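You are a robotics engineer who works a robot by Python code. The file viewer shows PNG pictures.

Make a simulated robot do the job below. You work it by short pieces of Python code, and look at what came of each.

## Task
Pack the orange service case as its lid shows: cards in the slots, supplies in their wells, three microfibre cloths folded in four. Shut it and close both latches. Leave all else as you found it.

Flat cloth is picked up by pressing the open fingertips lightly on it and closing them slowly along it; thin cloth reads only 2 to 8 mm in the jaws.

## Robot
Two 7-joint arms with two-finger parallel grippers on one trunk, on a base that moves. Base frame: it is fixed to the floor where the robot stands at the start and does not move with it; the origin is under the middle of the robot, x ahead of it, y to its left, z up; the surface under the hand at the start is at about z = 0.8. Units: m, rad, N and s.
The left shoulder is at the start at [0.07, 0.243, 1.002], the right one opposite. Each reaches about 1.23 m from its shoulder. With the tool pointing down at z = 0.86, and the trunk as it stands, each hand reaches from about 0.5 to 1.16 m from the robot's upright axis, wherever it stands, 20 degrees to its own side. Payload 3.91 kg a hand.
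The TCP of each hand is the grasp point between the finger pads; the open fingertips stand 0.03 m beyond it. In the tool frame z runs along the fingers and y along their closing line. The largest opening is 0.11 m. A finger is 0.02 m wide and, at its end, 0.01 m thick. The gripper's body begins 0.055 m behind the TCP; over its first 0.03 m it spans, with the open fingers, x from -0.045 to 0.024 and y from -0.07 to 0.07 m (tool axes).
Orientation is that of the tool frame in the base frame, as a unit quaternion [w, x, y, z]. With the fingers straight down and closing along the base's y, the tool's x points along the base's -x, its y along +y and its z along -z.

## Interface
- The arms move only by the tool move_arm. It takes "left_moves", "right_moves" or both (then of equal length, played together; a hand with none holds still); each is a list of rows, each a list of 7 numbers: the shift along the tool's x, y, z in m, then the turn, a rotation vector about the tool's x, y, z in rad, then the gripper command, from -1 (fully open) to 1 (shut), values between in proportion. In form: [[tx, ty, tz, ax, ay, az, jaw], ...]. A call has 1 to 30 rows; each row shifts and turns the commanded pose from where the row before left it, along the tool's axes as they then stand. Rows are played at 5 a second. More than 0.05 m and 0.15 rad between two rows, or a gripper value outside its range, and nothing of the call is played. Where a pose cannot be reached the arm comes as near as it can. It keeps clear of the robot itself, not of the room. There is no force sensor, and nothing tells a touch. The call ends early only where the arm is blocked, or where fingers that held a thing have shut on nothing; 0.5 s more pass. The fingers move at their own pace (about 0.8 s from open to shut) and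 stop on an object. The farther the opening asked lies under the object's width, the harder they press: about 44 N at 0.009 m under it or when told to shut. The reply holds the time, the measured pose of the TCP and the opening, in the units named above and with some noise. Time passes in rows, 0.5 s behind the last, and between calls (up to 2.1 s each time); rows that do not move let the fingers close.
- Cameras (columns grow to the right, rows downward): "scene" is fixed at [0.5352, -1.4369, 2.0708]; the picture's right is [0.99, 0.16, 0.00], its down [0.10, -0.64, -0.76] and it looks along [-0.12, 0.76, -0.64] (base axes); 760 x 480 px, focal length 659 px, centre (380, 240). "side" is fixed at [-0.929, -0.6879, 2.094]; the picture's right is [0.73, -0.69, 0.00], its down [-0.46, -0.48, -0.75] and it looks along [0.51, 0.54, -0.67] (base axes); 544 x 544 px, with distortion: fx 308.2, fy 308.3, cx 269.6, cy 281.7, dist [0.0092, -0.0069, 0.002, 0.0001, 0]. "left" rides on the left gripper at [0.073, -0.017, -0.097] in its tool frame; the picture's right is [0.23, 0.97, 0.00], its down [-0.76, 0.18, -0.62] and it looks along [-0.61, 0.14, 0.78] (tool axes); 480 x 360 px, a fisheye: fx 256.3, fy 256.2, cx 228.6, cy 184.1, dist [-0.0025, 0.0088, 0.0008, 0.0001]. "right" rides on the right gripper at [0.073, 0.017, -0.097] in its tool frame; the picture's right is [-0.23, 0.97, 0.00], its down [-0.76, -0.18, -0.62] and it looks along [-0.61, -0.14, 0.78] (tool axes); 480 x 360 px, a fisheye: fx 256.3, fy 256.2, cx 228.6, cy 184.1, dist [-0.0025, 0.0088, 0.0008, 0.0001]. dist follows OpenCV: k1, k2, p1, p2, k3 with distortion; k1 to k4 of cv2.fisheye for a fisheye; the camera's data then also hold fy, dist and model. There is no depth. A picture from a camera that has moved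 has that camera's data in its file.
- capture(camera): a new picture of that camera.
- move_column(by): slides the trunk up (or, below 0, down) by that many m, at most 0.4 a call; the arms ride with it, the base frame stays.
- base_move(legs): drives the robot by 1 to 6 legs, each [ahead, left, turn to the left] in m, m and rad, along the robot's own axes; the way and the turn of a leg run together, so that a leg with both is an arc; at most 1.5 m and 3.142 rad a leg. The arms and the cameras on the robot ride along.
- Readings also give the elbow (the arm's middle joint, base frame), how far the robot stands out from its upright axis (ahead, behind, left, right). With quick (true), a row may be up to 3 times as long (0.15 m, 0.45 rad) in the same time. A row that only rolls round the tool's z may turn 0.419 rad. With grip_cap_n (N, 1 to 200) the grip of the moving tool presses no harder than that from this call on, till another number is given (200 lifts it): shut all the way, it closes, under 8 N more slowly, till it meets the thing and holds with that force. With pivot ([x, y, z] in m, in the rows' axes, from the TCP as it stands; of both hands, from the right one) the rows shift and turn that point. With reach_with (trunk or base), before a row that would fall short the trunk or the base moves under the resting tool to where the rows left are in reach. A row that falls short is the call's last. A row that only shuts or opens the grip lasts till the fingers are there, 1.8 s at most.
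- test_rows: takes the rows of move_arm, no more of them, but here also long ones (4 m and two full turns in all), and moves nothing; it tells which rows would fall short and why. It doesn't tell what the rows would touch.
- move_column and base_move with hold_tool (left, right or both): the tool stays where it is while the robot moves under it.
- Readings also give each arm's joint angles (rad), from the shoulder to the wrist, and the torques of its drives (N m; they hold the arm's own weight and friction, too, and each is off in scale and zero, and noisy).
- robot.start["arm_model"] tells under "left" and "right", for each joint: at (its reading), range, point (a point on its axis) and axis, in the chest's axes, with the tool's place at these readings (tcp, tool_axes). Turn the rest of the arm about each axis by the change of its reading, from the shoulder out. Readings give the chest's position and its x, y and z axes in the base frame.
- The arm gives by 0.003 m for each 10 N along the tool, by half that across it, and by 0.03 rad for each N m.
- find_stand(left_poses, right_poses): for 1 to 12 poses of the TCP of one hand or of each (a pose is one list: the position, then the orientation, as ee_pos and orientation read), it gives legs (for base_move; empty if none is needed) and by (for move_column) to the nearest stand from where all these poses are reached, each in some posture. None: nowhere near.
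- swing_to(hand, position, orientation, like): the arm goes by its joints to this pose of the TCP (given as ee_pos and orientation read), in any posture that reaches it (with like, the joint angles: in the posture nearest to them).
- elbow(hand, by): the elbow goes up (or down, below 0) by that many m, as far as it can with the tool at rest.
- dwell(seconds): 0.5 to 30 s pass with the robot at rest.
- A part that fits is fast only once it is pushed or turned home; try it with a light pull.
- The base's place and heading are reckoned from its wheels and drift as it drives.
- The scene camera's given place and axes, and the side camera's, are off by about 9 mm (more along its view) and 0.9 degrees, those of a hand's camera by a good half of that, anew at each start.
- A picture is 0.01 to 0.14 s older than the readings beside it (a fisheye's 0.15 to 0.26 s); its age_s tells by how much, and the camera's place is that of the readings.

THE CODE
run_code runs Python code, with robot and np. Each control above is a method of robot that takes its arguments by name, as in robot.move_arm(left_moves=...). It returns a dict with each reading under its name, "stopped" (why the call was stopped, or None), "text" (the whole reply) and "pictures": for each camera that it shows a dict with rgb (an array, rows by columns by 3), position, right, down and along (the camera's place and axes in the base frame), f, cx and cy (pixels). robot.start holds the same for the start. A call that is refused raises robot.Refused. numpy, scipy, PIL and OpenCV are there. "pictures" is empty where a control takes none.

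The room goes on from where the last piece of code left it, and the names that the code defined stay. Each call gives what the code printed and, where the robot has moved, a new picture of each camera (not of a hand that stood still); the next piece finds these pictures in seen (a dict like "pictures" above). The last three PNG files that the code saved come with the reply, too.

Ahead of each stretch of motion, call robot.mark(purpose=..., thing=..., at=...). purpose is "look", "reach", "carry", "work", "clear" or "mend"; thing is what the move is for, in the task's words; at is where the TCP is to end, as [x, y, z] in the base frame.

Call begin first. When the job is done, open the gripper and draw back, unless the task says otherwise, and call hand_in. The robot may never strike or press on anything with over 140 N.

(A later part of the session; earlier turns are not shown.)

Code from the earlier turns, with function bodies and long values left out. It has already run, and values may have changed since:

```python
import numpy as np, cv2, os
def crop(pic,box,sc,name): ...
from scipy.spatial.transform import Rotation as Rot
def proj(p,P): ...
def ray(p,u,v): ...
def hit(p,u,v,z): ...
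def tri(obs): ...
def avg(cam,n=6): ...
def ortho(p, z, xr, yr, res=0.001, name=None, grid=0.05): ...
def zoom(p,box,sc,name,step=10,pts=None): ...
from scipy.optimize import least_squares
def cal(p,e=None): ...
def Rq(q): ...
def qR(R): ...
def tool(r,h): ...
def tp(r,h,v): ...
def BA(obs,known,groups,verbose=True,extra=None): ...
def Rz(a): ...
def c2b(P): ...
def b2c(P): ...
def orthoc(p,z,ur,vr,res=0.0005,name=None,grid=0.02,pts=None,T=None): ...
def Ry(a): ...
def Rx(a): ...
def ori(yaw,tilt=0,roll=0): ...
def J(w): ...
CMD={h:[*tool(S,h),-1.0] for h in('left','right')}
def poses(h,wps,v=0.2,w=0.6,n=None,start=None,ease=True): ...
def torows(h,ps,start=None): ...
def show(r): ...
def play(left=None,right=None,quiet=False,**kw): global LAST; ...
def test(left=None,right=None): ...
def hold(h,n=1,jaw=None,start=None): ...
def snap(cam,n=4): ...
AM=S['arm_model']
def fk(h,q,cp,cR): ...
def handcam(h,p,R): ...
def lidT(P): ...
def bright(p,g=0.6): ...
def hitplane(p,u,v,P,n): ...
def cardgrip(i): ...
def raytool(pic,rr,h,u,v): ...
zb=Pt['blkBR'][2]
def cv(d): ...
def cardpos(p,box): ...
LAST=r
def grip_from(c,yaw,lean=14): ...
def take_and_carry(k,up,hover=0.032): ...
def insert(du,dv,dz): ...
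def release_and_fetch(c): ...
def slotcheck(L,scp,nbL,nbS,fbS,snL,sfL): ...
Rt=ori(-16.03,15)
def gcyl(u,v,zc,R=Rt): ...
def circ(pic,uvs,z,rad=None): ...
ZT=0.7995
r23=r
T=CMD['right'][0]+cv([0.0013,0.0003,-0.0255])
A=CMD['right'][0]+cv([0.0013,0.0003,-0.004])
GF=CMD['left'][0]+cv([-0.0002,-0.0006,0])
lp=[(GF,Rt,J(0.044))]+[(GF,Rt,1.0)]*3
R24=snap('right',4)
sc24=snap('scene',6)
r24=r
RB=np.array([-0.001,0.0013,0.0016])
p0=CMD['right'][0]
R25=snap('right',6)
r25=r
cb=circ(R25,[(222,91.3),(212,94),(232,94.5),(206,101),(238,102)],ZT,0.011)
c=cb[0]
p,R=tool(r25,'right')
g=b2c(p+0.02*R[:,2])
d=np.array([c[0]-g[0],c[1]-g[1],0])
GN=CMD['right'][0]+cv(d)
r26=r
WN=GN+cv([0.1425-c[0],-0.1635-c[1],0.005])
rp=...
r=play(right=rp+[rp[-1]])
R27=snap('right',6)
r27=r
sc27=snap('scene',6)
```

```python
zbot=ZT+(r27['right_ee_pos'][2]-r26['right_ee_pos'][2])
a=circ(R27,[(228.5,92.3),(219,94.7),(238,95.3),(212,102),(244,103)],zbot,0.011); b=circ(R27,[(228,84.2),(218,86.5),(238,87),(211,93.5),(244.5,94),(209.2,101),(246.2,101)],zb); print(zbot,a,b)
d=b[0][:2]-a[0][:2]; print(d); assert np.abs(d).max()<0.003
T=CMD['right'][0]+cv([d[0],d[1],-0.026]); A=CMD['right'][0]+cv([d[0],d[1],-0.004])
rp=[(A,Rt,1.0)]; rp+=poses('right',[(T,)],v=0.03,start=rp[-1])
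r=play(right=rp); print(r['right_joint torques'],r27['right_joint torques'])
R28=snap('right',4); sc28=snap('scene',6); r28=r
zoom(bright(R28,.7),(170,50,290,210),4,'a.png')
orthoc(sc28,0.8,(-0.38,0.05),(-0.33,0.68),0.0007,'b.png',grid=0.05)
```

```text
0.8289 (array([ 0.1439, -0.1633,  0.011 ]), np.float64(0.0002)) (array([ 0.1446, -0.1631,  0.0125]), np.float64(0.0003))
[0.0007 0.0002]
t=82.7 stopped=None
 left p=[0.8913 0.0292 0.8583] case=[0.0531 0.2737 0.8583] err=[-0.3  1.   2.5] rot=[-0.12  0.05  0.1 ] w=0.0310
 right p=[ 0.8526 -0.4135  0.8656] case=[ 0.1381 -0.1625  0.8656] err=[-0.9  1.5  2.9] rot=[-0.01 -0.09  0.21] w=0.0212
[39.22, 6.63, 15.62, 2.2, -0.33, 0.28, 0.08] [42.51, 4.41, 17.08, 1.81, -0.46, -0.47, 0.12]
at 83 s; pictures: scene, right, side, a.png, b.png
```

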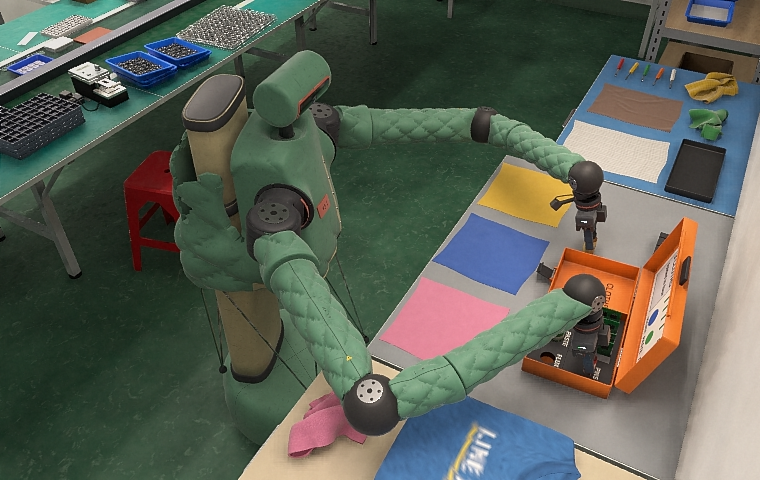

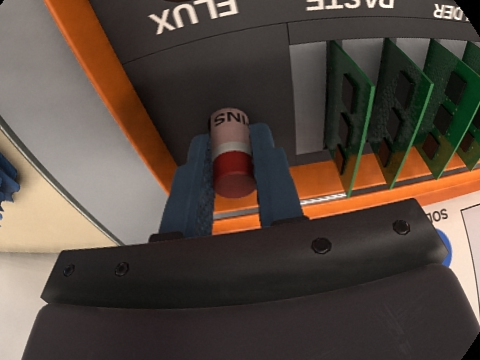

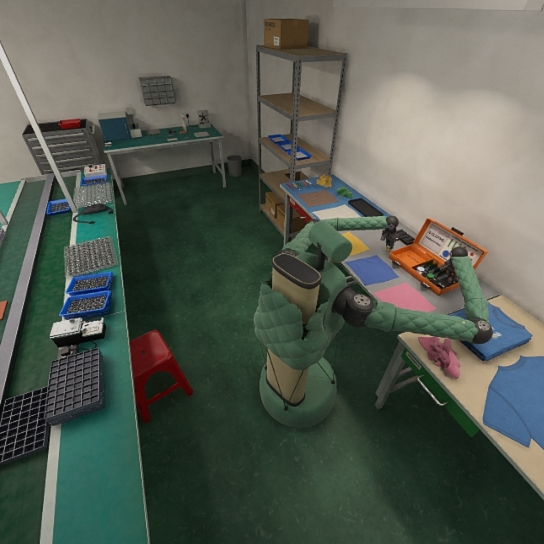

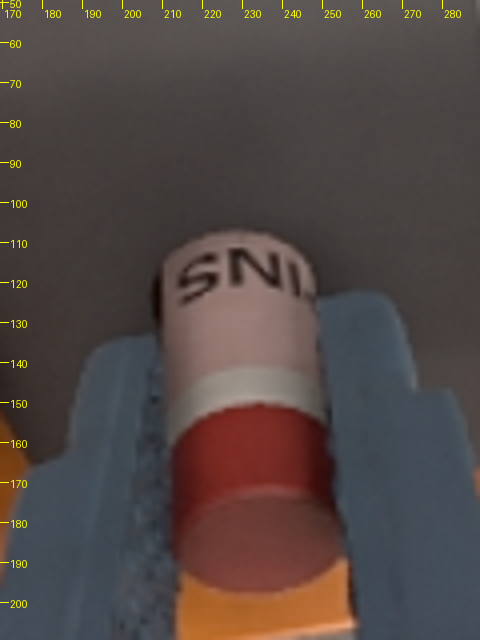

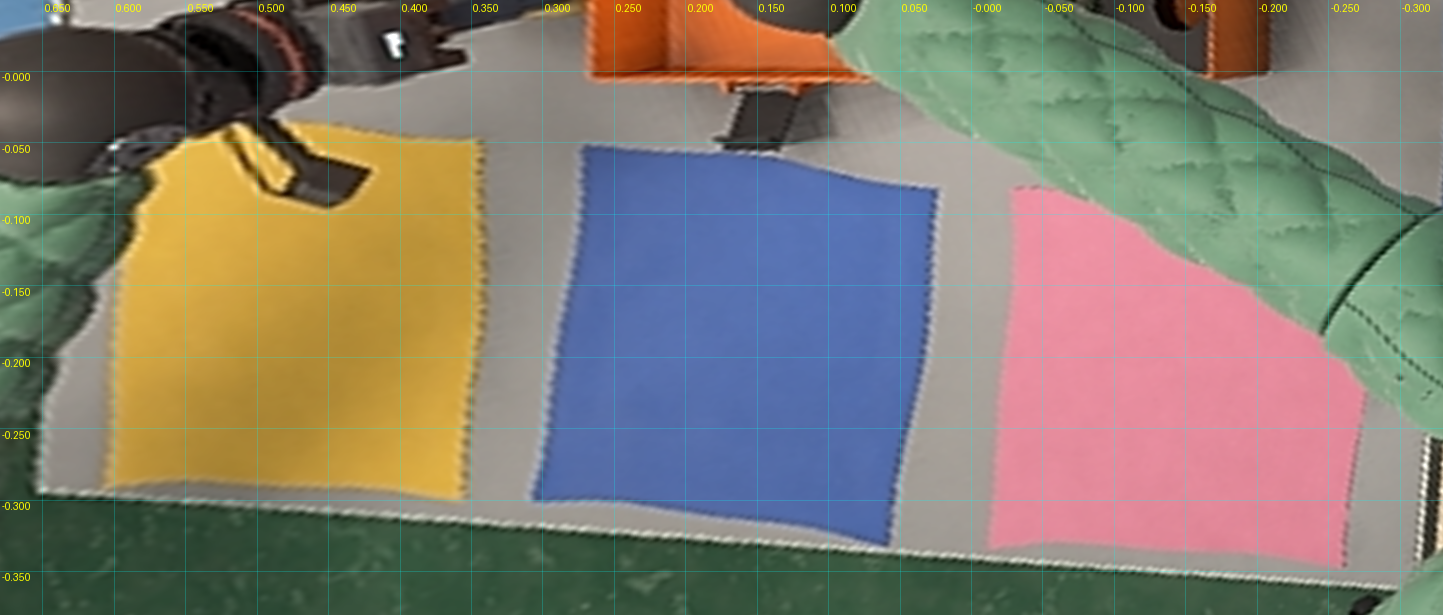

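```python
def clothmask(im,col):
    a=im.astype(float); R_,G_,B_=a[...,0],a[...,1],a[...,2]
    if col=='blue': return (B_-R_>35)&(B_-G_>25)
    if col=='yellow': return (R_-B_>60)&(G_-B_>45)&(G_>0.62*R_)
    if col=='pink': return (R_-G_>40)&(B_-G_>-2)&(R_-B_>20)
CL={'yellow':np.array([(-0.037,0.597),(-0.047,0.343),(-0.299,0.355),(-0.291,0.607)]),
'blue':np.array([(-0.051,0.272),(-0.082,0.024),(-0.332,0.057),(-0.300,0.307)]),
'pink':np.array([(-0.080,-0.028),(-0.094,-0.278),(-0.346,-0.260),(-0.333,-0.012)])}
def pose7(p,R): return [float(x) for x in list(p)+qR(R)]
for col,c in CL.items():
    far=(c[0]+c[1])/2; near=(c[2]+c[3])/2; d=(far-near)/np.linalg.norm(far-near); yw=-16.03+np.degrees(np.arctan2(d[1],d[0]))
    F=c2b([*(far-0.025*d),0.83]); N=c2b([*(near+0.025*d),0.83]); print(col,F,N,yw)
    for nm,l,rr in(('Lfar',F,N),('Rfar',N,F)):
        s=robot.find_stand(left_poses=[pose7(l,ori(yw)),pose7(l+[0,0,.15],ori(yw))],right_poses=[pose7(rr,ori(yw)),pose7(rr+[0,0,.15],ori(yw))]); print(nm,s['text'])
def ik(h,p,R,q0,cp,cR,w_elbow=None):
    rg=np.array(AM[h]['range'])
    def f(q):
        a,B,pts=fk(h,q,cp,cR); r=np.r_[(a-p)*10,Rot.from_matrix(R.T@B).as_rotvec()*3,(q-q0)*0.01]
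        return r
    s=least_squares(f,np.clip(q0,rg[:,0]+1e-3,rg[:,1]-1e-3),bounds=(rg[:,0],rg[:,1])); return s.x,np.abs(s.fun[:6]).max(),fk(h,s.x,cp,cR)[2]
pts=fk('right',LAST['right_joint angles'],np.array(LAST['chest position']),np.array(LAST['chest axes']).T)[2]
print(np.linalg.norm(pts[3]-pts[1]),np.linalg.norm(pts[5]-pts[3]),LAST['text'])
```

```text
yellow [0.8304 0.2521 0.83  ] [0.6377 0.3166 0.83  ] -18.51955292199916
Lfar legs: [[0.075, 0.075, 0.0]]
by: 0.0
Rfar legs: [[0.0, 0.0, 0.524]]
by: 0.0
blue [ 0.7188 -0.0485  0.83  ] [0.5341 0.0329 0.83  ] -23.79004208895293
Lfar legs: []
by: 0.0
Rfar legs: []
by: 0.0
pink [ 0.6153 -0.3337  0.83  ] [ 0.4244 -0.2647  0.83  ] -19.881724835122444
Lfar legs: [[0.0, 0.0, -0.262]]
by: 0.0
Rfar legs: []
by: 0.0
0.5420731400473011 0.5005823573331559 time_s: 82.7
left_ee_pos: [0.8913, 0.0292, 0.8583]
left_orientation: [0.129, 0.139, 0.982, -0.017]
left_grip_width: 0.031
left_joint angles: [1.421, 0.463, -1.26, 1.567, 1.237, -1.62, 0.759]
left_joint torques: [55.06, -1.54, 22.8, 3.3, -0.22, -0.03, -0.08]
left_elbow: [0.566, 0.452, 0.938]
right_ee_pos: [0.8526, -0.4135, 0.8656]
right_orientation: [0.13, 0.14, 0.981, -0.018]
right_grip_width: 0.0212
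right_joint angles: [1.464, 1.005, -1.318, 1.7, -1.831, 1.581, -2.196]
right_joint torques: [39.22, 6.63, 15.62, 2.2, -0.33, 0.28, 0.08]
right_elbow: [0.389, -0.68, 0.976]
right joints allow a turn about the tool's z of: [5.236, -0.698]
trunk travel left (down, up): [-0.447, 0.493]
robot x, y, heading: [-0.0049, 0.0035, -0.004]
stands out: [0.92, 0.27, 0.54, 0.77]
chest position: [0.0106, -0.0022, 1.0004]
chest axes: [[0.9999, 0.0, -0.0106], [0.0001, 1.0, 0.0022], [0.0106, -0.0022, 0.9999]]
at 83 s; pictures: scene, side
```

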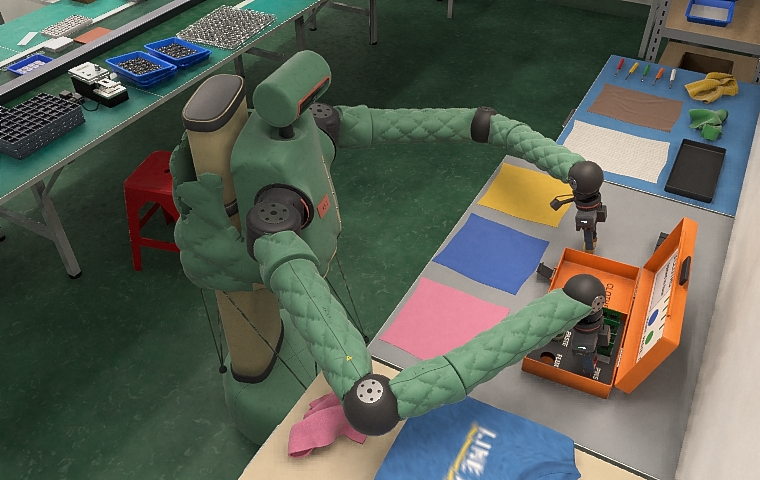

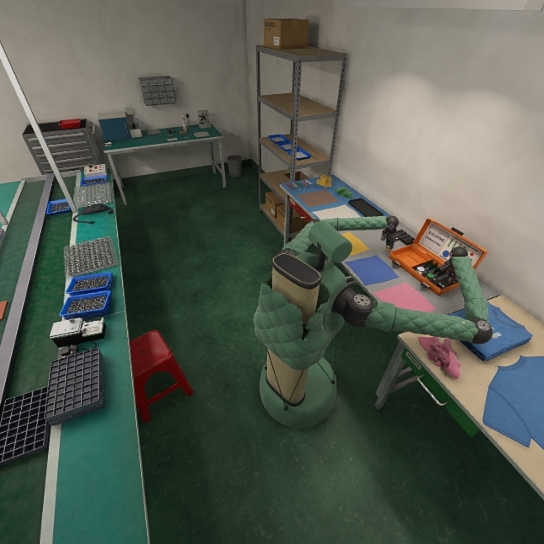

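```python
cR0=np.eye(3)
def reach(h,p,R,dz,n=12):
    out=[]; rng=np.random.default_rng(0); q00=np.array(LAST[h+'_joint angles'])
    for i in range(n):
        q,e,pts=ik(h,p,R,q00+(rng.normal(0,0.3,7) if i else 0),np.array([0.0106,0,1.0+dz]),cR0)
        if e<0.003: out.append((q,pts[3]))
    return out
for dz in(0,0.12,0.25):
  for nm,h,p,R in [('yel near','right',[0.6377,0.3166,0.83],ori(-18.5)),('yel far','left',[0.83,0.252,0.83],ori(-18.5)),('yel far','right',[0.83,0.252,0.83],ori(-18.5)),
     ('pink near','left',[0.4244,-0.2647,0.83],ori(-20)),('pink far','right',[0.615,-0.334,0.83],ori(-20)),('blue near hi','left',[0.534,0.033,0.98],ori(-24)),('blue far hi','right',[0.719,-0.049,0.98],ori(-24)),('case hi','right',c2b([0.14,0.08,0.99]),ori(-106,-15))]:
    o=reach(h,np.array(p),R,dz,4); print(dz,nm,h,len(o),(o[0][0].round(2),o[0][1].round(2)) if o else None)
```

```text
0 yel near right 4 (array([ 1.44, -0.05, -1.41,  1.56, -1.7 ,  1.74, -1.24]), array([ 0.61, -0.18,  0.94]))
0 yel far left 4 (array([ 1.36,  0.77, -1.25,  1.66,  1.44, -1.76,  0.53]), array([0.48, 0.6 , 0.93]))
0 yel far right 4 (array([ 1.46, -0.02, -1.38,  1.19, -1.74,  1.71, -1.63]), array([ 0.61, -0.19,  0.96]))
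0 pink near left 4 (array([ 1.37, -0.04, -1.4 ,  2.01,  1.47, -1.81,  1.67]), array([0.6 , 0.19, 0.9 ]))
0 pink far right 4 (array([ 1.4 ,  1.18, -1.35,  2.17, -1.58,  1.66, -1.81]), array([ 0.31, -0.73,  0.97]))
0 blue near hi left 4 (array([ 1.58,  0.57, -1.21,  2.21,  1.81, -1.86,  1.25]), array([0.54, 0.51, 1.02]))
0 blue far hi right 4 (array([ 1.62,  0.57, -1.32,  1.83, -1.45,  1.82, -1.44]), array([ 0.54, -0.5 ,  1.04]))
0 case hi right 4 (array([ 1.56,  0.61, -1.23,  1.37, -1.5 ,  1.67, -0.52]), array([ 0.53, -0.52,  1.02]))
0.12 yel near right 4 (array([ 1.28, -0.04, -1.46,  1.54, -1.86,  1.68, -1.27]), array([ 0.59, -0.18,  0.98]))
0.12 yel far left 4 (array([ 1.25,  0.77, -1.31,  1.64,  1.35, -1.62,  0.51]), array([0.47, 0.6 , 1.  ]))
0.12 yel far right 4 (array([ 1.34, -0.02, -1.42,  1.17, -1.84,  1.62, -1.66]), array([ 0.6 , -0.19,  1.01]))
0.12 pink near left 4 (array([ 1.17, -0.01, -1.49,  1.99,  1.24, -1.8 ,  1.6 ]), array([0.57, 0.2 , 0.92]))
0.12 pink far right 4 (array([ 1.25,  1.18, -1.43,  2.15, -1.75,  1.51, -1.82]), array([ 0.3 , -0.72,  1.06]))
0.12 blue near hi left 4 (array([ 1.4 ,  0.6 , -1.3 ,  2.26,  1.59, -1.8 ,  1.23]), array([0.53, 0.52, 1.06]))
0.12 blue far hi right 4 (array([ 1.47,  0.59, -1.36,  1.87, -1.6 ,  1.74, -1.45]), array([ 0.54, -0.51,  1.09]))
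0.12 case hi right 4 (array([ 1.42,  0.64, -1.24,  1.42, -1.59,  1.57, -0.53]), array([ 0.52, -0.53,  1.07]))
0.25 yel near right 4 (array([ 1.12, -0.05, -1.51,  1.45, -2.01,  1.59, -1.34]), array([ 0.56, -0.18,  1.03]))
0.25 yel far left 4 (array([ 1.14,  0.74, -1.38,  1.56,  1.26, -1.47,  0.48]), array([0.46, 0.58, 1.08]))
0.25 yel far right 4 (array([ 1.21, -0.05, -1.47,  1.07, -1.93,  1.5 , -1.71]), array([ 0.58, -0.18,  1.07]))
0.25 pink near left 4 (array([ 1.  ,  0.02, -1.59,  1.91,  1.03, -1.73,  1.5 ]), array([0.53, 0.22, 0.96]))
0.25 pink far right 4 (array([ 1.1 ,  1.13, -1.5 ,  2.06, -1.91,  1.36, -1.83]), array([ 0.31, -0.71,  1.14]))
0.25 blue near hi left 4 (array([ 1.22,  0.62, -1.4 ,  2.25,  1.34, -1.73,  1.18]), array([0.51, 0.53, 1.1 ]))
0.25 blue far hi right 4 (array([ 1.3 ,  0.59, -1.41,  1.87, -1.77,  1.65, -1.47]), array([ 0.53, -0.51,  1.14]))
0.25 case hi right 4 (array([ 1.26,  0.63, -1.24,  1.41, -1.69,  1.45, -0.57]), array([ 0.51, -0.53,  1.13]))
at 83 s; pictures: none, as the robot has not moved
```

```python
GF=CMD['left'][0].copy()
robot.mark(purpose='clear',thing='pins',at=(CMD['right'][0]+[0,0,0.12]).tolist())
r=play(right=hold('right',1,J(0.036)),quiet=True)
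ra=r
r=robot.move_column(by=0.12); LAST=r
for h in CMD: 
    print(h,np.array(r[h+'_ee_pos'])-ra[h+'_ee_pos']); CMD[h][0]=CMD[h][0]+[0,0,0.12]
show(r); print(r['chest position'],r['chest axes'])
```

```text
left [0.0003 0.     0.1193]
right [ 0.0008 -0.0004  0.1196]
t=85.3 stopped=None
 left p=[0.8917 0.0288 0.9774] case=[0.0536 0.2734 0.9774] err=[0.1 0.6 1.6] rot=[-0.25  0.07  0.  ] w=0.0310
 right p=[ 0.8531 -0.4144  0.9837] case=[ 0.1389 -0.1632  0.9837] err=[-0.4  0.6  1. ] rot=[0.01 0.04 0.2 ] w=0.0364
[0.0123, -0.0027, 1.1223] [[0.9999, 0.0, -0.0109], [0.0, 1.0, 0.0024], [0.0109, -0.0024, 0.9999]]
at 85 s; pictures: scene, right, left, side
```

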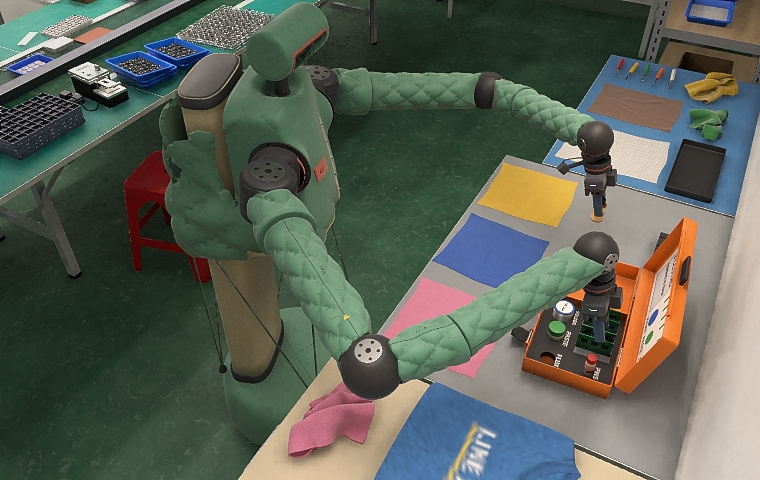

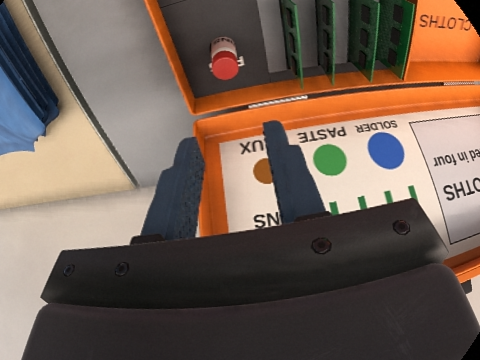

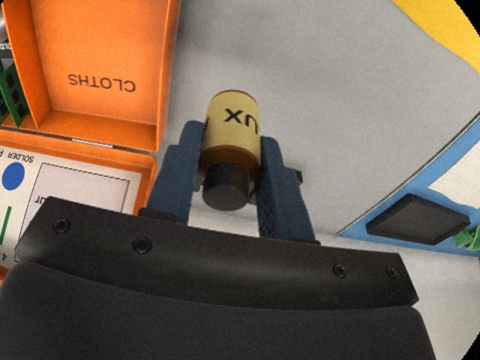

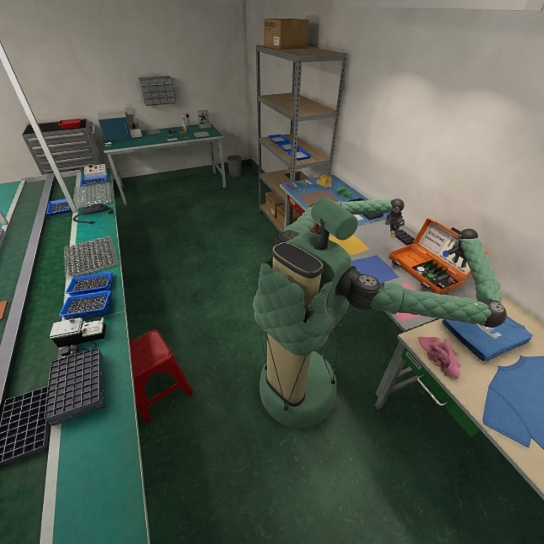

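```python
WF=GF+cv([0.048-0.0576,-0.1635-0.2732,0.005])
lp=poses('left',[(WF+cv([0,0.10,0.09]),),(WF+cv([0,0.008,0.06]),),(WF+[0,0,0.026],)],v=0.2)
rp=poses('right',[(c2b([-0.09,-0.36,0.97]),ori(-16,0),J(0.05))],v=0.2)
N=max(len(lp),len(rp)); print(len(lp),len(rp),min(np.linalg.norm(lp[min(i,len(lp)-1)][0]-rp[min(i,len(rp)-1)][0]) for i in range(N)))
test(left=lp,right=rp)
robot.mark(purpose='carry',thing='flux',at=WF.tolist())
r=play(left=lp+[lp[-1]],right=rp)
L29=snap('left',6); r29=r; sc29=snap('scene',6)
zoom(bright(L29,.7),(170,50,290,220),6,'a.png'); zoom(sc29,(520,320,575,375),12,'b.png')
```

```text
14 9 0.2482291919087251
every row is in reach
t=88.6 stopped=None
 left p=[ 0.7618 -0.3888  0.8893] case=[ 0.044  -0.1638  0.8893] err=[0.  0.1 2.5] rot=[ 0.19  0.   -0.17] w=0.0310
 right p=[ 0.5779 -0.5395  0.9718] case=[-0.0911 -0.3594  0.9718] err=[-0.9  0.8  1.8] rot=[ 0.1  -0.13  0.1 ] w=0.0493
at 89 s; pictures: scene, right, left, side, a.png, b.png
```

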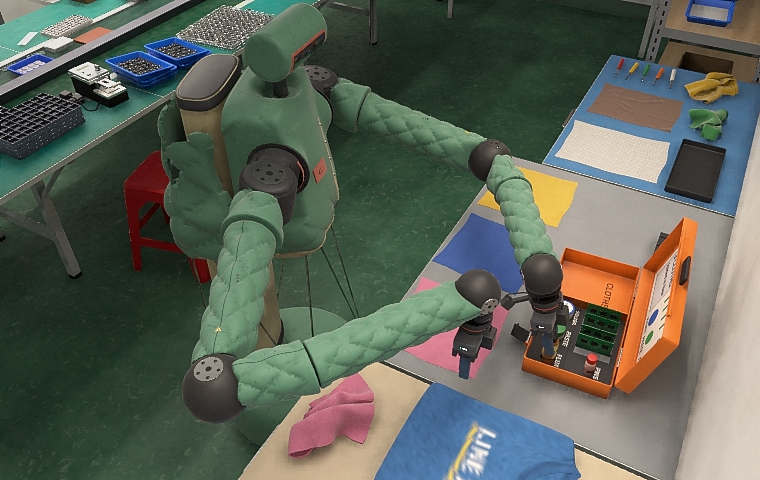

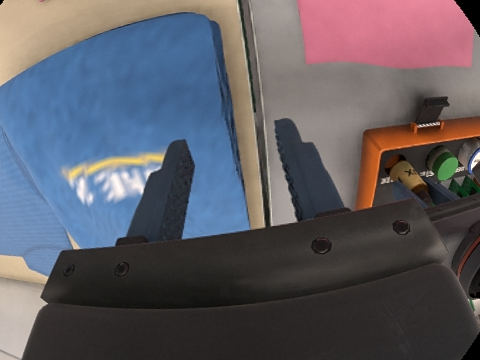

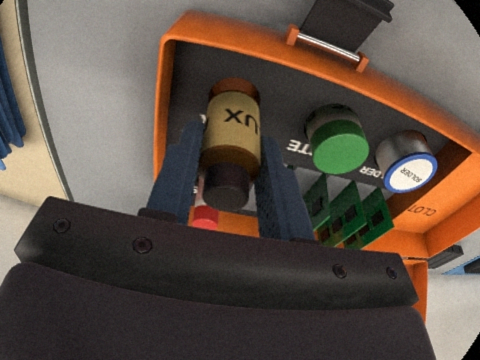

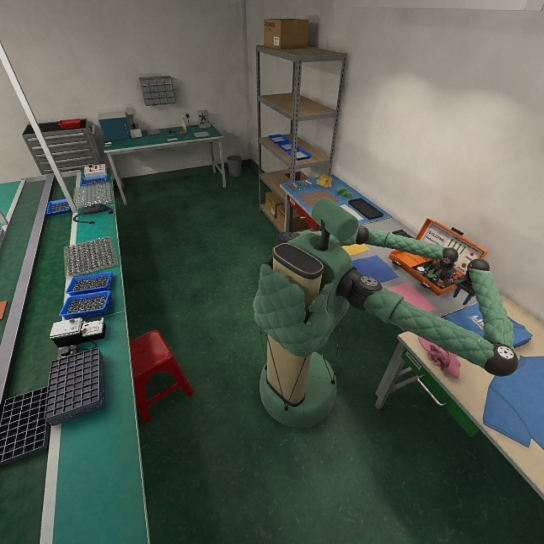

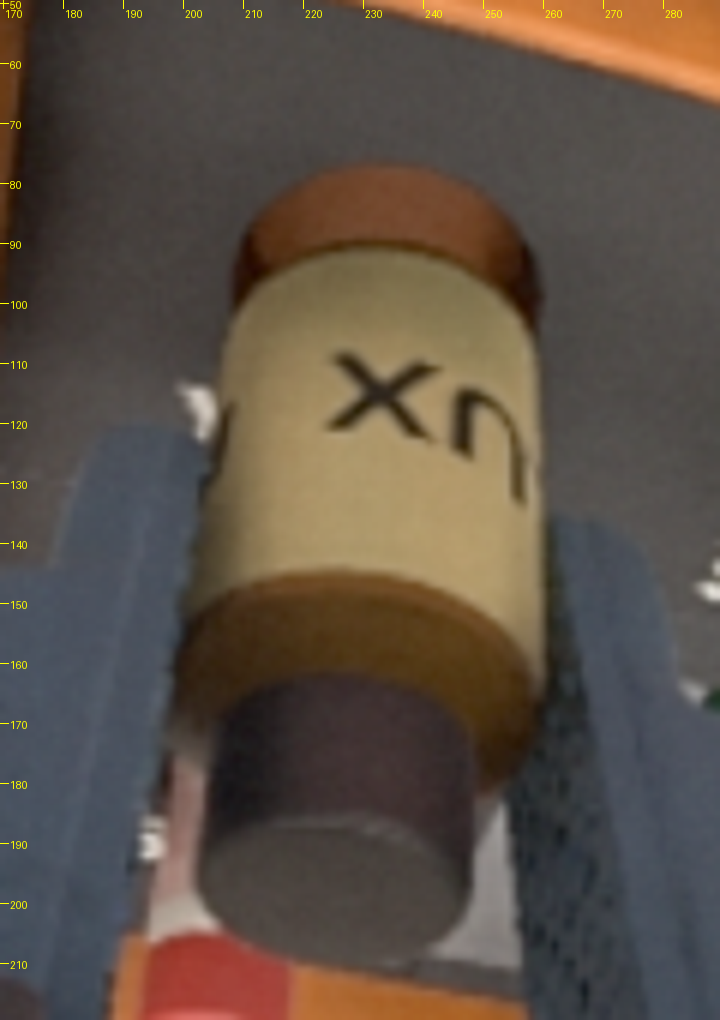

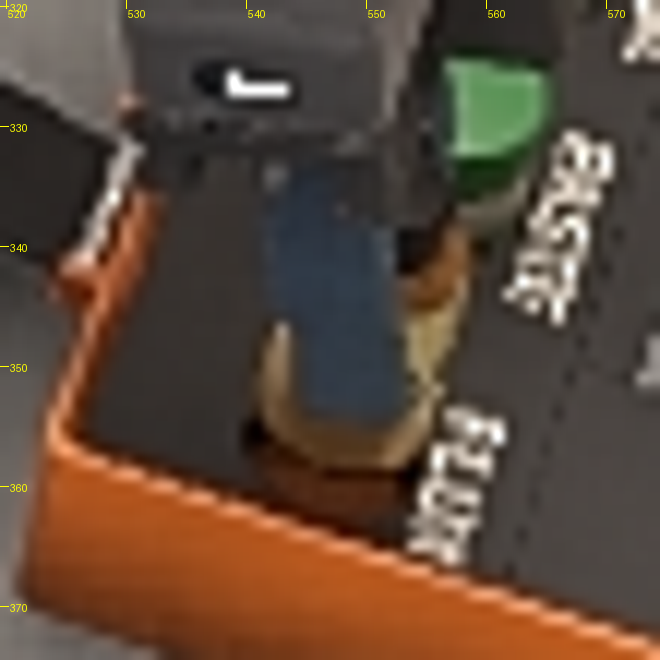

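```python
zbot=ZT+(r29['left_ee_pos'][2]-r24['left_ee_pos'][2])
a=circ(L29,[(232,89.2),(217,93),(248,94),(209.5,100.5),(257,104)],zbot,0.016); b=circ(L29,[(233,76.2),(219,79.7),(248,80.5),(211,87.5),(257,89.5),(208.3,96),(260,99)],zb); print(zbot,a,b)
d=b[0][:2]-a[0][:2]; print(d); assert np.abs(d).max()<0.004
T=CMD['left'][0]+cv([d[0],d[1],0.8028-zbot]); A=CMD['left'][0]+cv([d[0],d[1],-0.004])
lp=[(A,Rt,1.0)]; lp+=poses('left',[(T,)],v=0.03,start=lp[-1])
r=play(left=lp); print(r['left_joint torques'],r29['left_joint torques'])
L30=snap('left',4); sc30=snap('scene',6); r30=r
zoom(bright(L30,.7),(170,50,290,220),4,'a.png')
```

```text
0.8309 (array([ 0.0496, -0.1645,  0.016 ]), np.float64(0.0004)) (array([ 0.048 , -0.1646,  0.0175]), np.float64(0.0002))
[-0.0016 -0.0001]
t=90.2 stopped=None
 left p=[ 0.7607 -0.3876  0.8616] case=[ 0.0427 -0.163   0.8616] err=[0.5 0.9 2.9] rot=[ 0.06 -0.1  -0.15] w=0.0310
 right p=[ 0.578  -0.5392  0.972 ] case=[-0.0911 -0.3591  0.972 ] err=[-0.8  1.1  2. ] rot=[ 0.1  -0.13  0.1 ] w=0.0493
[49.77, -7.83, 21.49, 5.87, 0.6, 0.33, -0.05] [51.68, -4.72, 20.98, 3.9, 0.14, 0.03, 0.03]
at 90 s; pictures: scene, left, side, a.png
```

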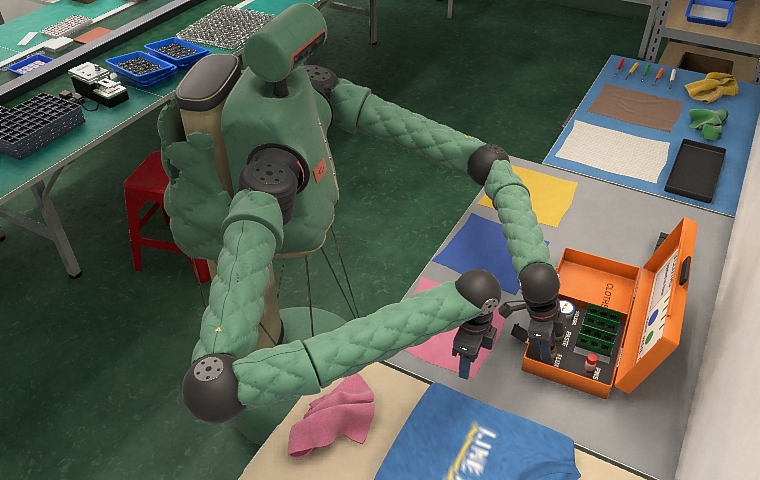

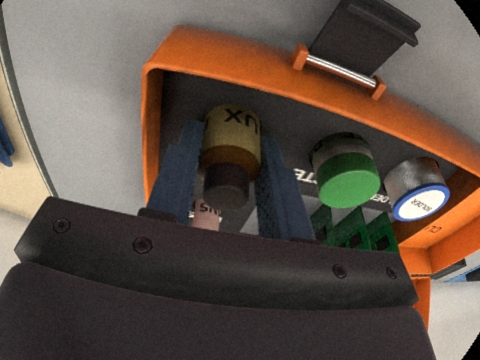

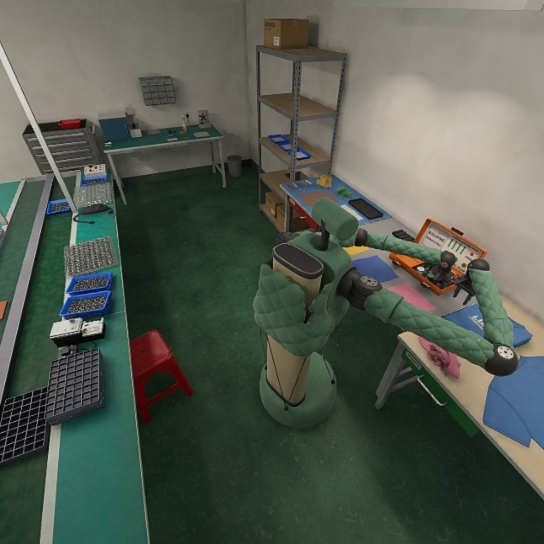

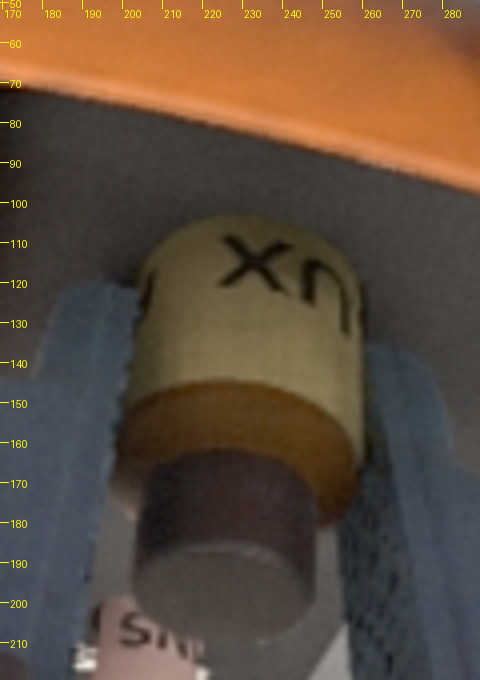

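```python
p0=CMD['left'][0]
Nn=c2b([-0.283,0.1785,0.83]); Ff=c2b([-0.084,0.151,0.83]); yw=np.degrees(np.arctan2(*(Ff-Nn)[1::-1])); print(yw,np.linalg.norm(Ff-Nn))
Rb=ori(yw); W0=0.044
st=[p0,CMD['left'][1],J(0.044)]
lp=poses('left',[(p0+[0,0,0.05],),(c2b([-0.08,-0.05,0.93]),),(Nn+cv([0.015,-0.02,0.06]),Rb,J(W0)),(Nn+[0,0,0.02],)],v=0.2,start=st)
rp=hold('right',6)+poses('right',[(c2b([-0.075,-0.10,0.95]),),(Ff+cv([0,-0.03,0.07]),Rb,J(W0)),(Ff+[0,0,0.02],)],v=0.2)
N=max(len(lp),len(rp)); print(len(lp),len(rp),[round(np.linalg.norm(lp[min(i,len(lp)-1)][0]-rp[min(i,len(rp)-1)][0]),2) for i in range(N)])
test(left=lp,right=rp)
```

```text
-23.897927086607698 0.2008911396751982
16 22 [np.float64(0.25), np.float64(0.24), np.float64(0.24), np.float64(0.25), np.float64(0.27), np.float64(0.3), np.float64(0.31), np.float64(0.31), np.float64(0.31), np.float64(0.31), np.float64(0.31), np.float64(0.32), np.float64(0.32), np.float64(0.32), np.float64(0.31), np.float64(0.29), np.float64(0.26), np.float64(0.24), np.float64(0.22), np.float64(0.21), np.float64(0.2), np.float64(0.2)]
every row is in reach
at 90 s; pictures: scene, side
```

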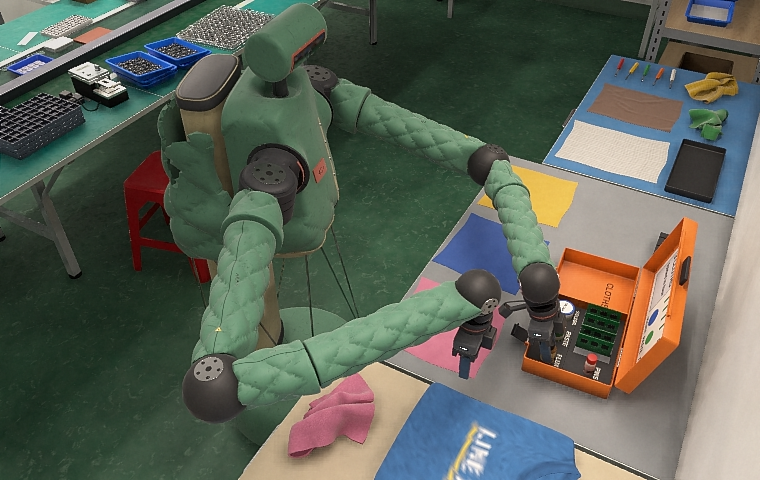

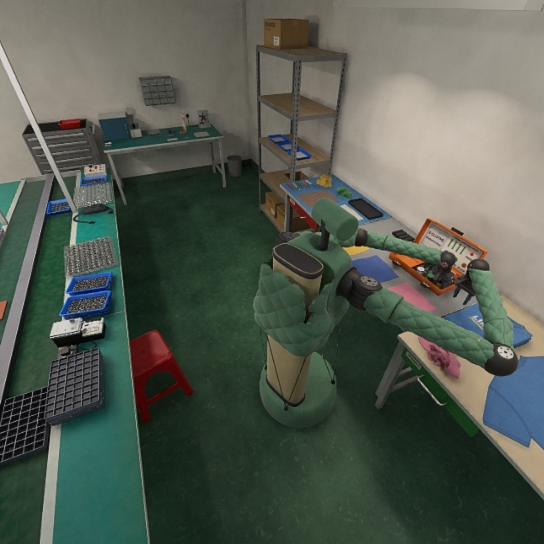

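```python
robot.mark(purpose='clear',thing='flux',at=(p0+[0,0,0.05]).tolist())
r=play(left=hold('left',1,J(0.044)),quiet=True)
robot.mark(purpose='reach',thing='blue microfibre cloth',at=Nn.tolist())
r=play(left=lp,right=rp); print(r['left_joint torques'],r['right_joint torques'],r['left_elbow'],r['right_elbow'])
r31=r; L31=snap('left',4); R31=snap('right',4); sc31=snap('scene',6)
crop(sc31,(400,150,700,420),4,'a.png')
```

```text
t=96.4 stopped=None
 left p=[0.5424 0.0311 0.8512] case=[-0.2828  0.1792  0.8512] err=[0.4 0.6 1.2] rot=[ 0.34 -0.07 -0.24] w=0.0439
 right p=[ 0.7249 -0.0504  0.852 ] case=[-0.0849  0.1512  0.852 ] err=[-0.8  0.5  2. ] rot=[ 0.36  0.04 -0.24] w=0.0432
[39.52, 1.0, 20.74, 3.16, 0.31, -0.03, 0.01] [46.57, 3.92, 16.69, 4.27, -0.09, -0.29, 0.02] [0.511, 0.529, 0.991] [0.529, -0.513, 1.022]
at 96 s; pictures: scene, right, left, side, a.png
```

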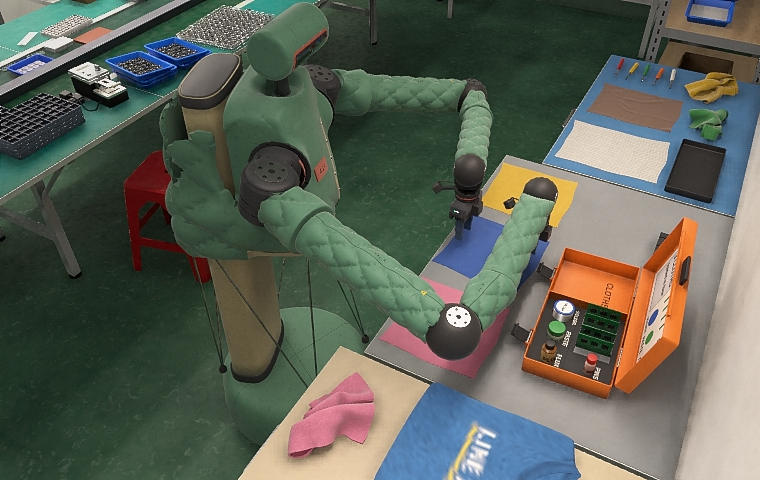

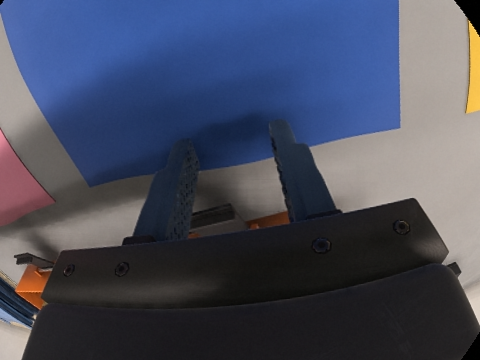

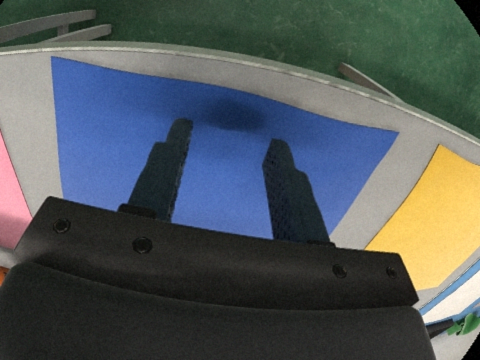

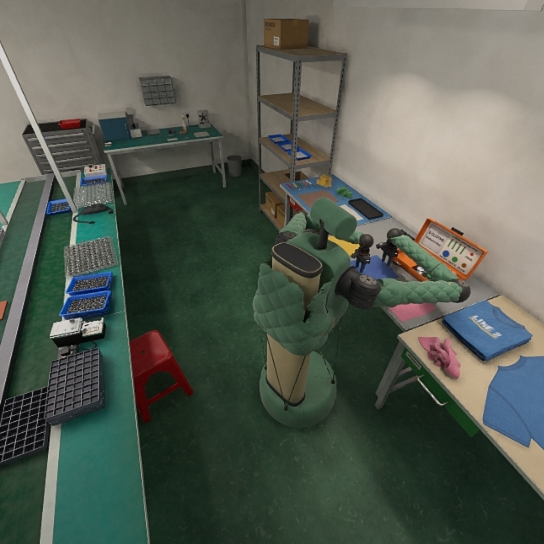

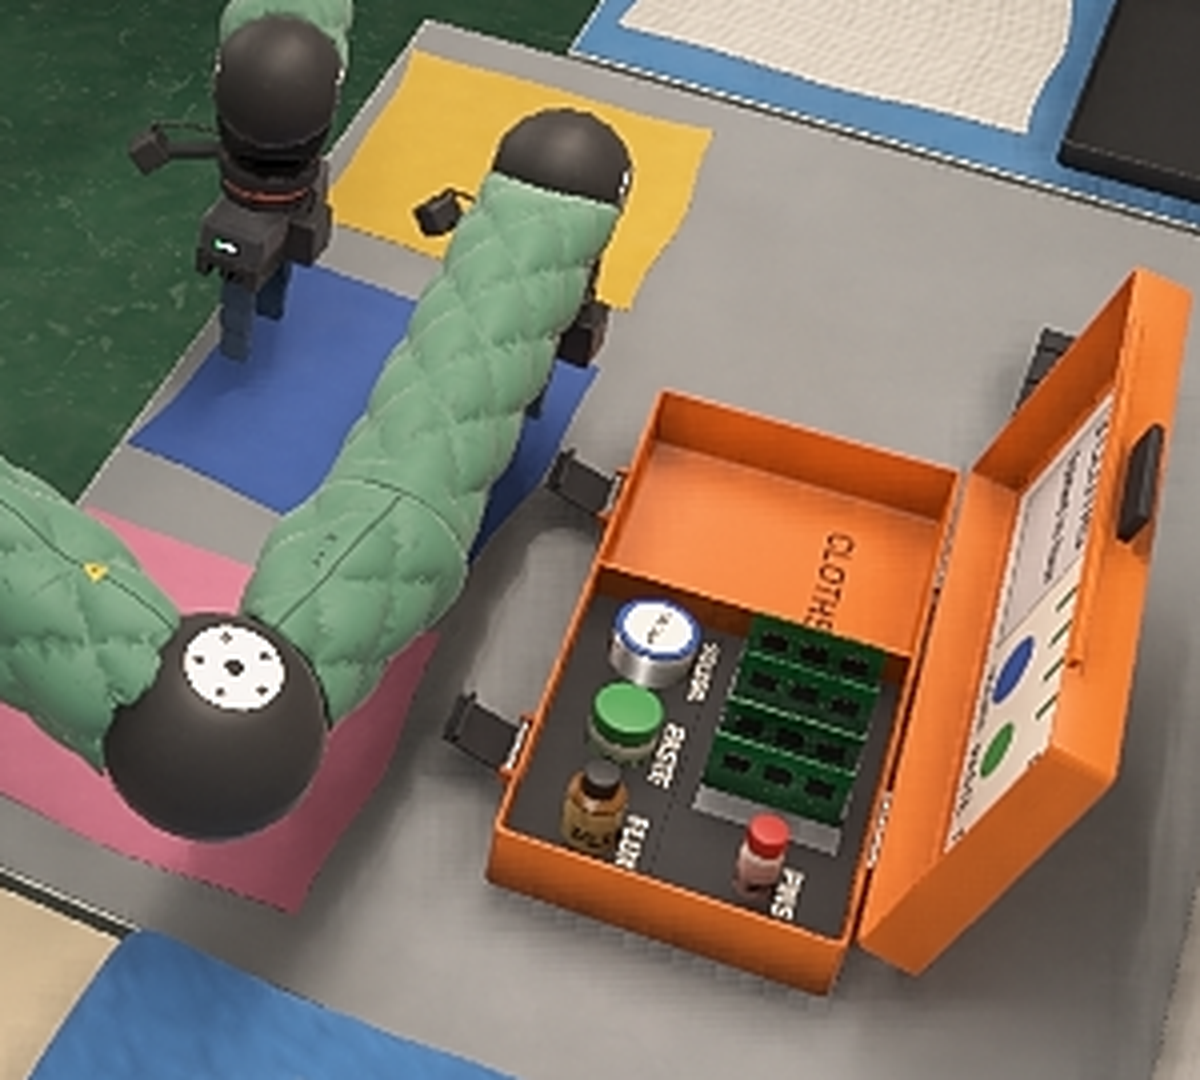

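```python
cs=[b2c(hit(cal(R31),400.5,127,0.8005)),b2c(hit(cal(R31),90,187,0.8005)),b2c(hit(cal(L31),51,57,0.8005)),b2c(hit(cal(L31),399,132,0.8005))]
print(np.array(cs),(cs[0]+cs[1])/2,(cs[2]+cs[3])/2)
def offmid(p,a,b):
    d=(a-b)[:2]/np.linalg.norm((a-b)[:2]); return ((a+b)[:2]/2-b2c(p)[:2])@d
dl=offmid(r31['left_ee_pos'],cs[3],cs[2]); dr=offmid(r31['right_ee_pos'],cs[0],cs[1]); print(dl,dr)
A=CMD['left'][0]+dl*Rb[:,1]; B=CMD['right'][0]+dr*Rb[:,1]; A[2]=0.8275; B[2]=0.8275
r=play(left=poses('left',[(A,)],n=5),right=poses('right',[(B,)],n=5)); print(r['left_joint torques'],r['right_joint torques'])
r32=r; L32=snap('left',4); R32=snap('right',4)
zoom(bright(L32,.7),(140,80,340,200),5,'a.png');zoom(bright(R32,.7),(140,80,340,200),5,'b.png')
```

```text
[[-0.0484  0.2696  0.8005]
 [-0.0789  0.0235  0.8005]
 [-0.3304  0.0567  0.8005]
 [-0.2989  0.3044  0.8005]] [-0.0636  0.1465  0.8005] [-0.3146  0.1806  0.8005]
-0.0026440761904383612 -0.002056093096648555
t=97.8 stopped=None
 left p=[0.5415 0.0286 0.8316] case=[-0.2829  0.1765  0.8316] err=[0.6 0.5 4.1] rot=[ 0.09 -0.14 -0.24] w=0.0439
 right p=[ 0.724  -0.0523  0.8312] case=[-0.0852  0.1492  0.8312] err=[-0.8  0.5  3.7] rot=[ 0.22 -0.05 -0.24] w=0.0432
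[36.14, 3.44, 15.95, 5.33, 0.13, 0.21, 0.02] [44.42, 4.37, 15.08, 2.8, -0.35, -0.34, 0.13]
at 98 s; pictures: scene, right, left, side, a.png, b.png
```

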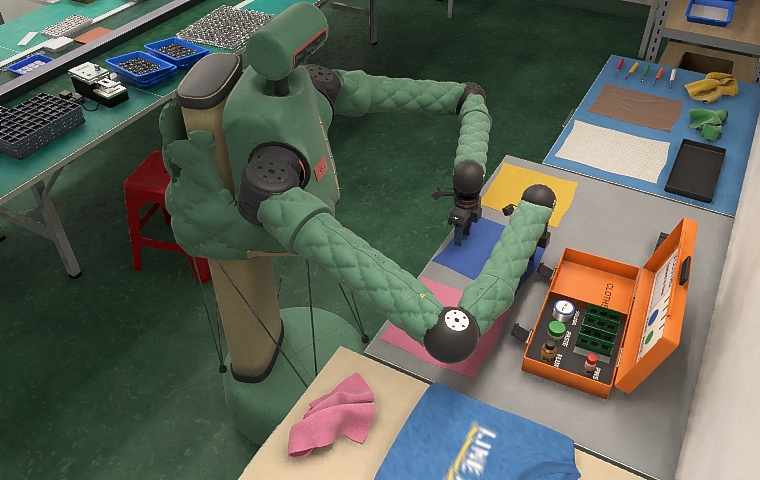

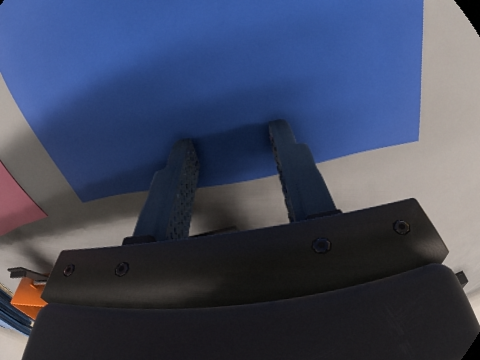

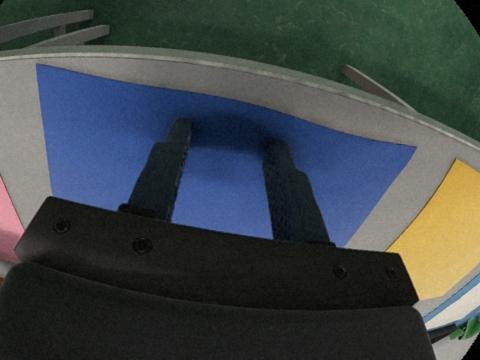

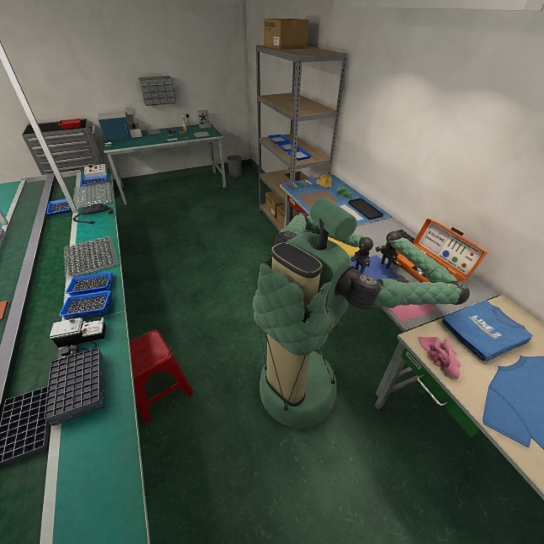

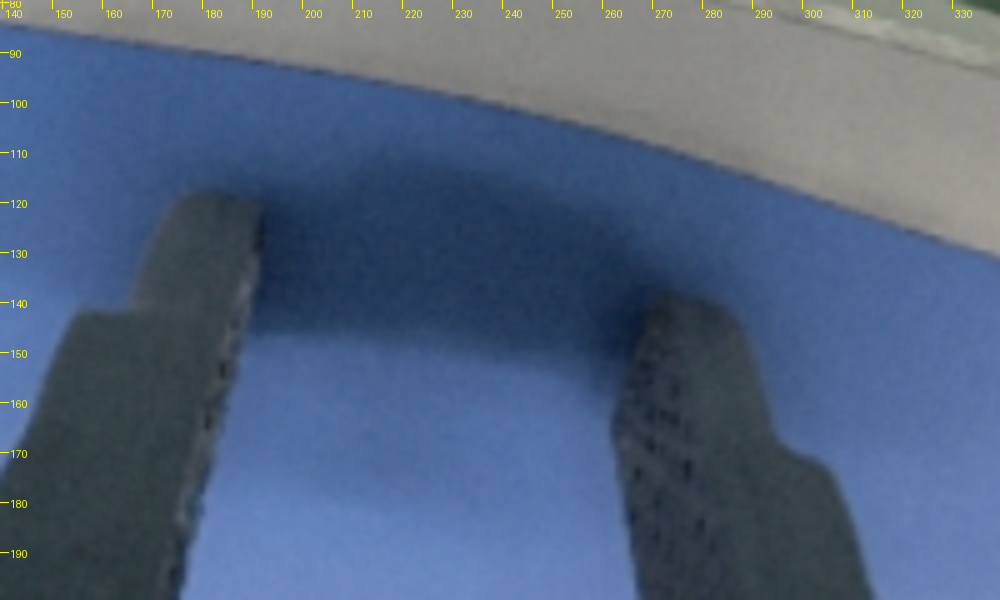

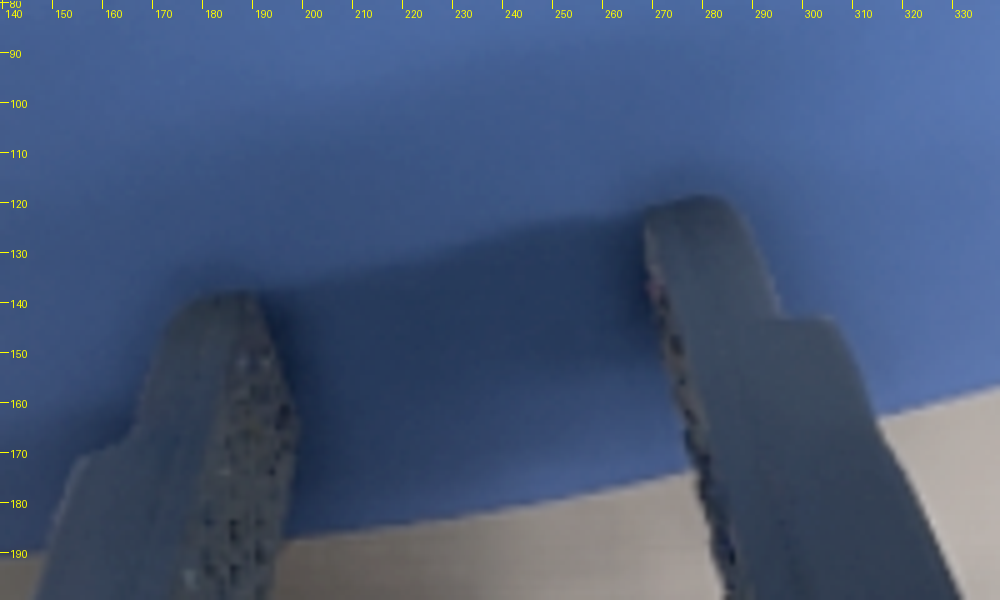

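```python
def closeseq(h,w0,step=0.006,dz=0):
    p,R,_=CMD[h]; ws=list(np.arange(w0-step,0.007,-step))+[0,0]
    return [(p+[0,0,dz*(i+1)/len(ws)],R,J(w)) for i,w in enumerate(ws)]
robot.mark(purpose='work',thing='blue microfibre cloth',at=A.tolist())
r=play(left=closeseq('left',W0),right=closeseq('right',W0,dz=-0.0005),grip_cap_n=30); print(r['left_joint torques'],r['right_joint torques'])
r33=r; L33=snap('left',4); R33=snap('right',4)
zoom(bright(L33,.7),(140,60,340,200),5,'a.png');zoom(bright(R33,.7),(140,60,340,200),5,'b.png')
```

```text
t=101.3 stopped=None
 left p=[0.5414 0.0277 0.8315] case=[-0.2828  0.1756  0.8315] err=[ 0.5 -0.4  4. ] rot=[ 0.25  0.06 -0.24] w=0.0025
 right p=[ 0.724  -0.0526  0.8311] case=[-0.0851  0.1489  0.8311] err=[-0.8  0.2  4.1] rot=[ 0.15 -0.38  0.12] w=0.0022
[36.64, 2.65, 15.9, 3.5, 0.01, -0.43, -0.08] [43.45, 2.93, 14.11, 3.88, -0.27, -0.71, 0.12]
at 101 s; pictures: scene, right, left, side, a.png, b.png
```

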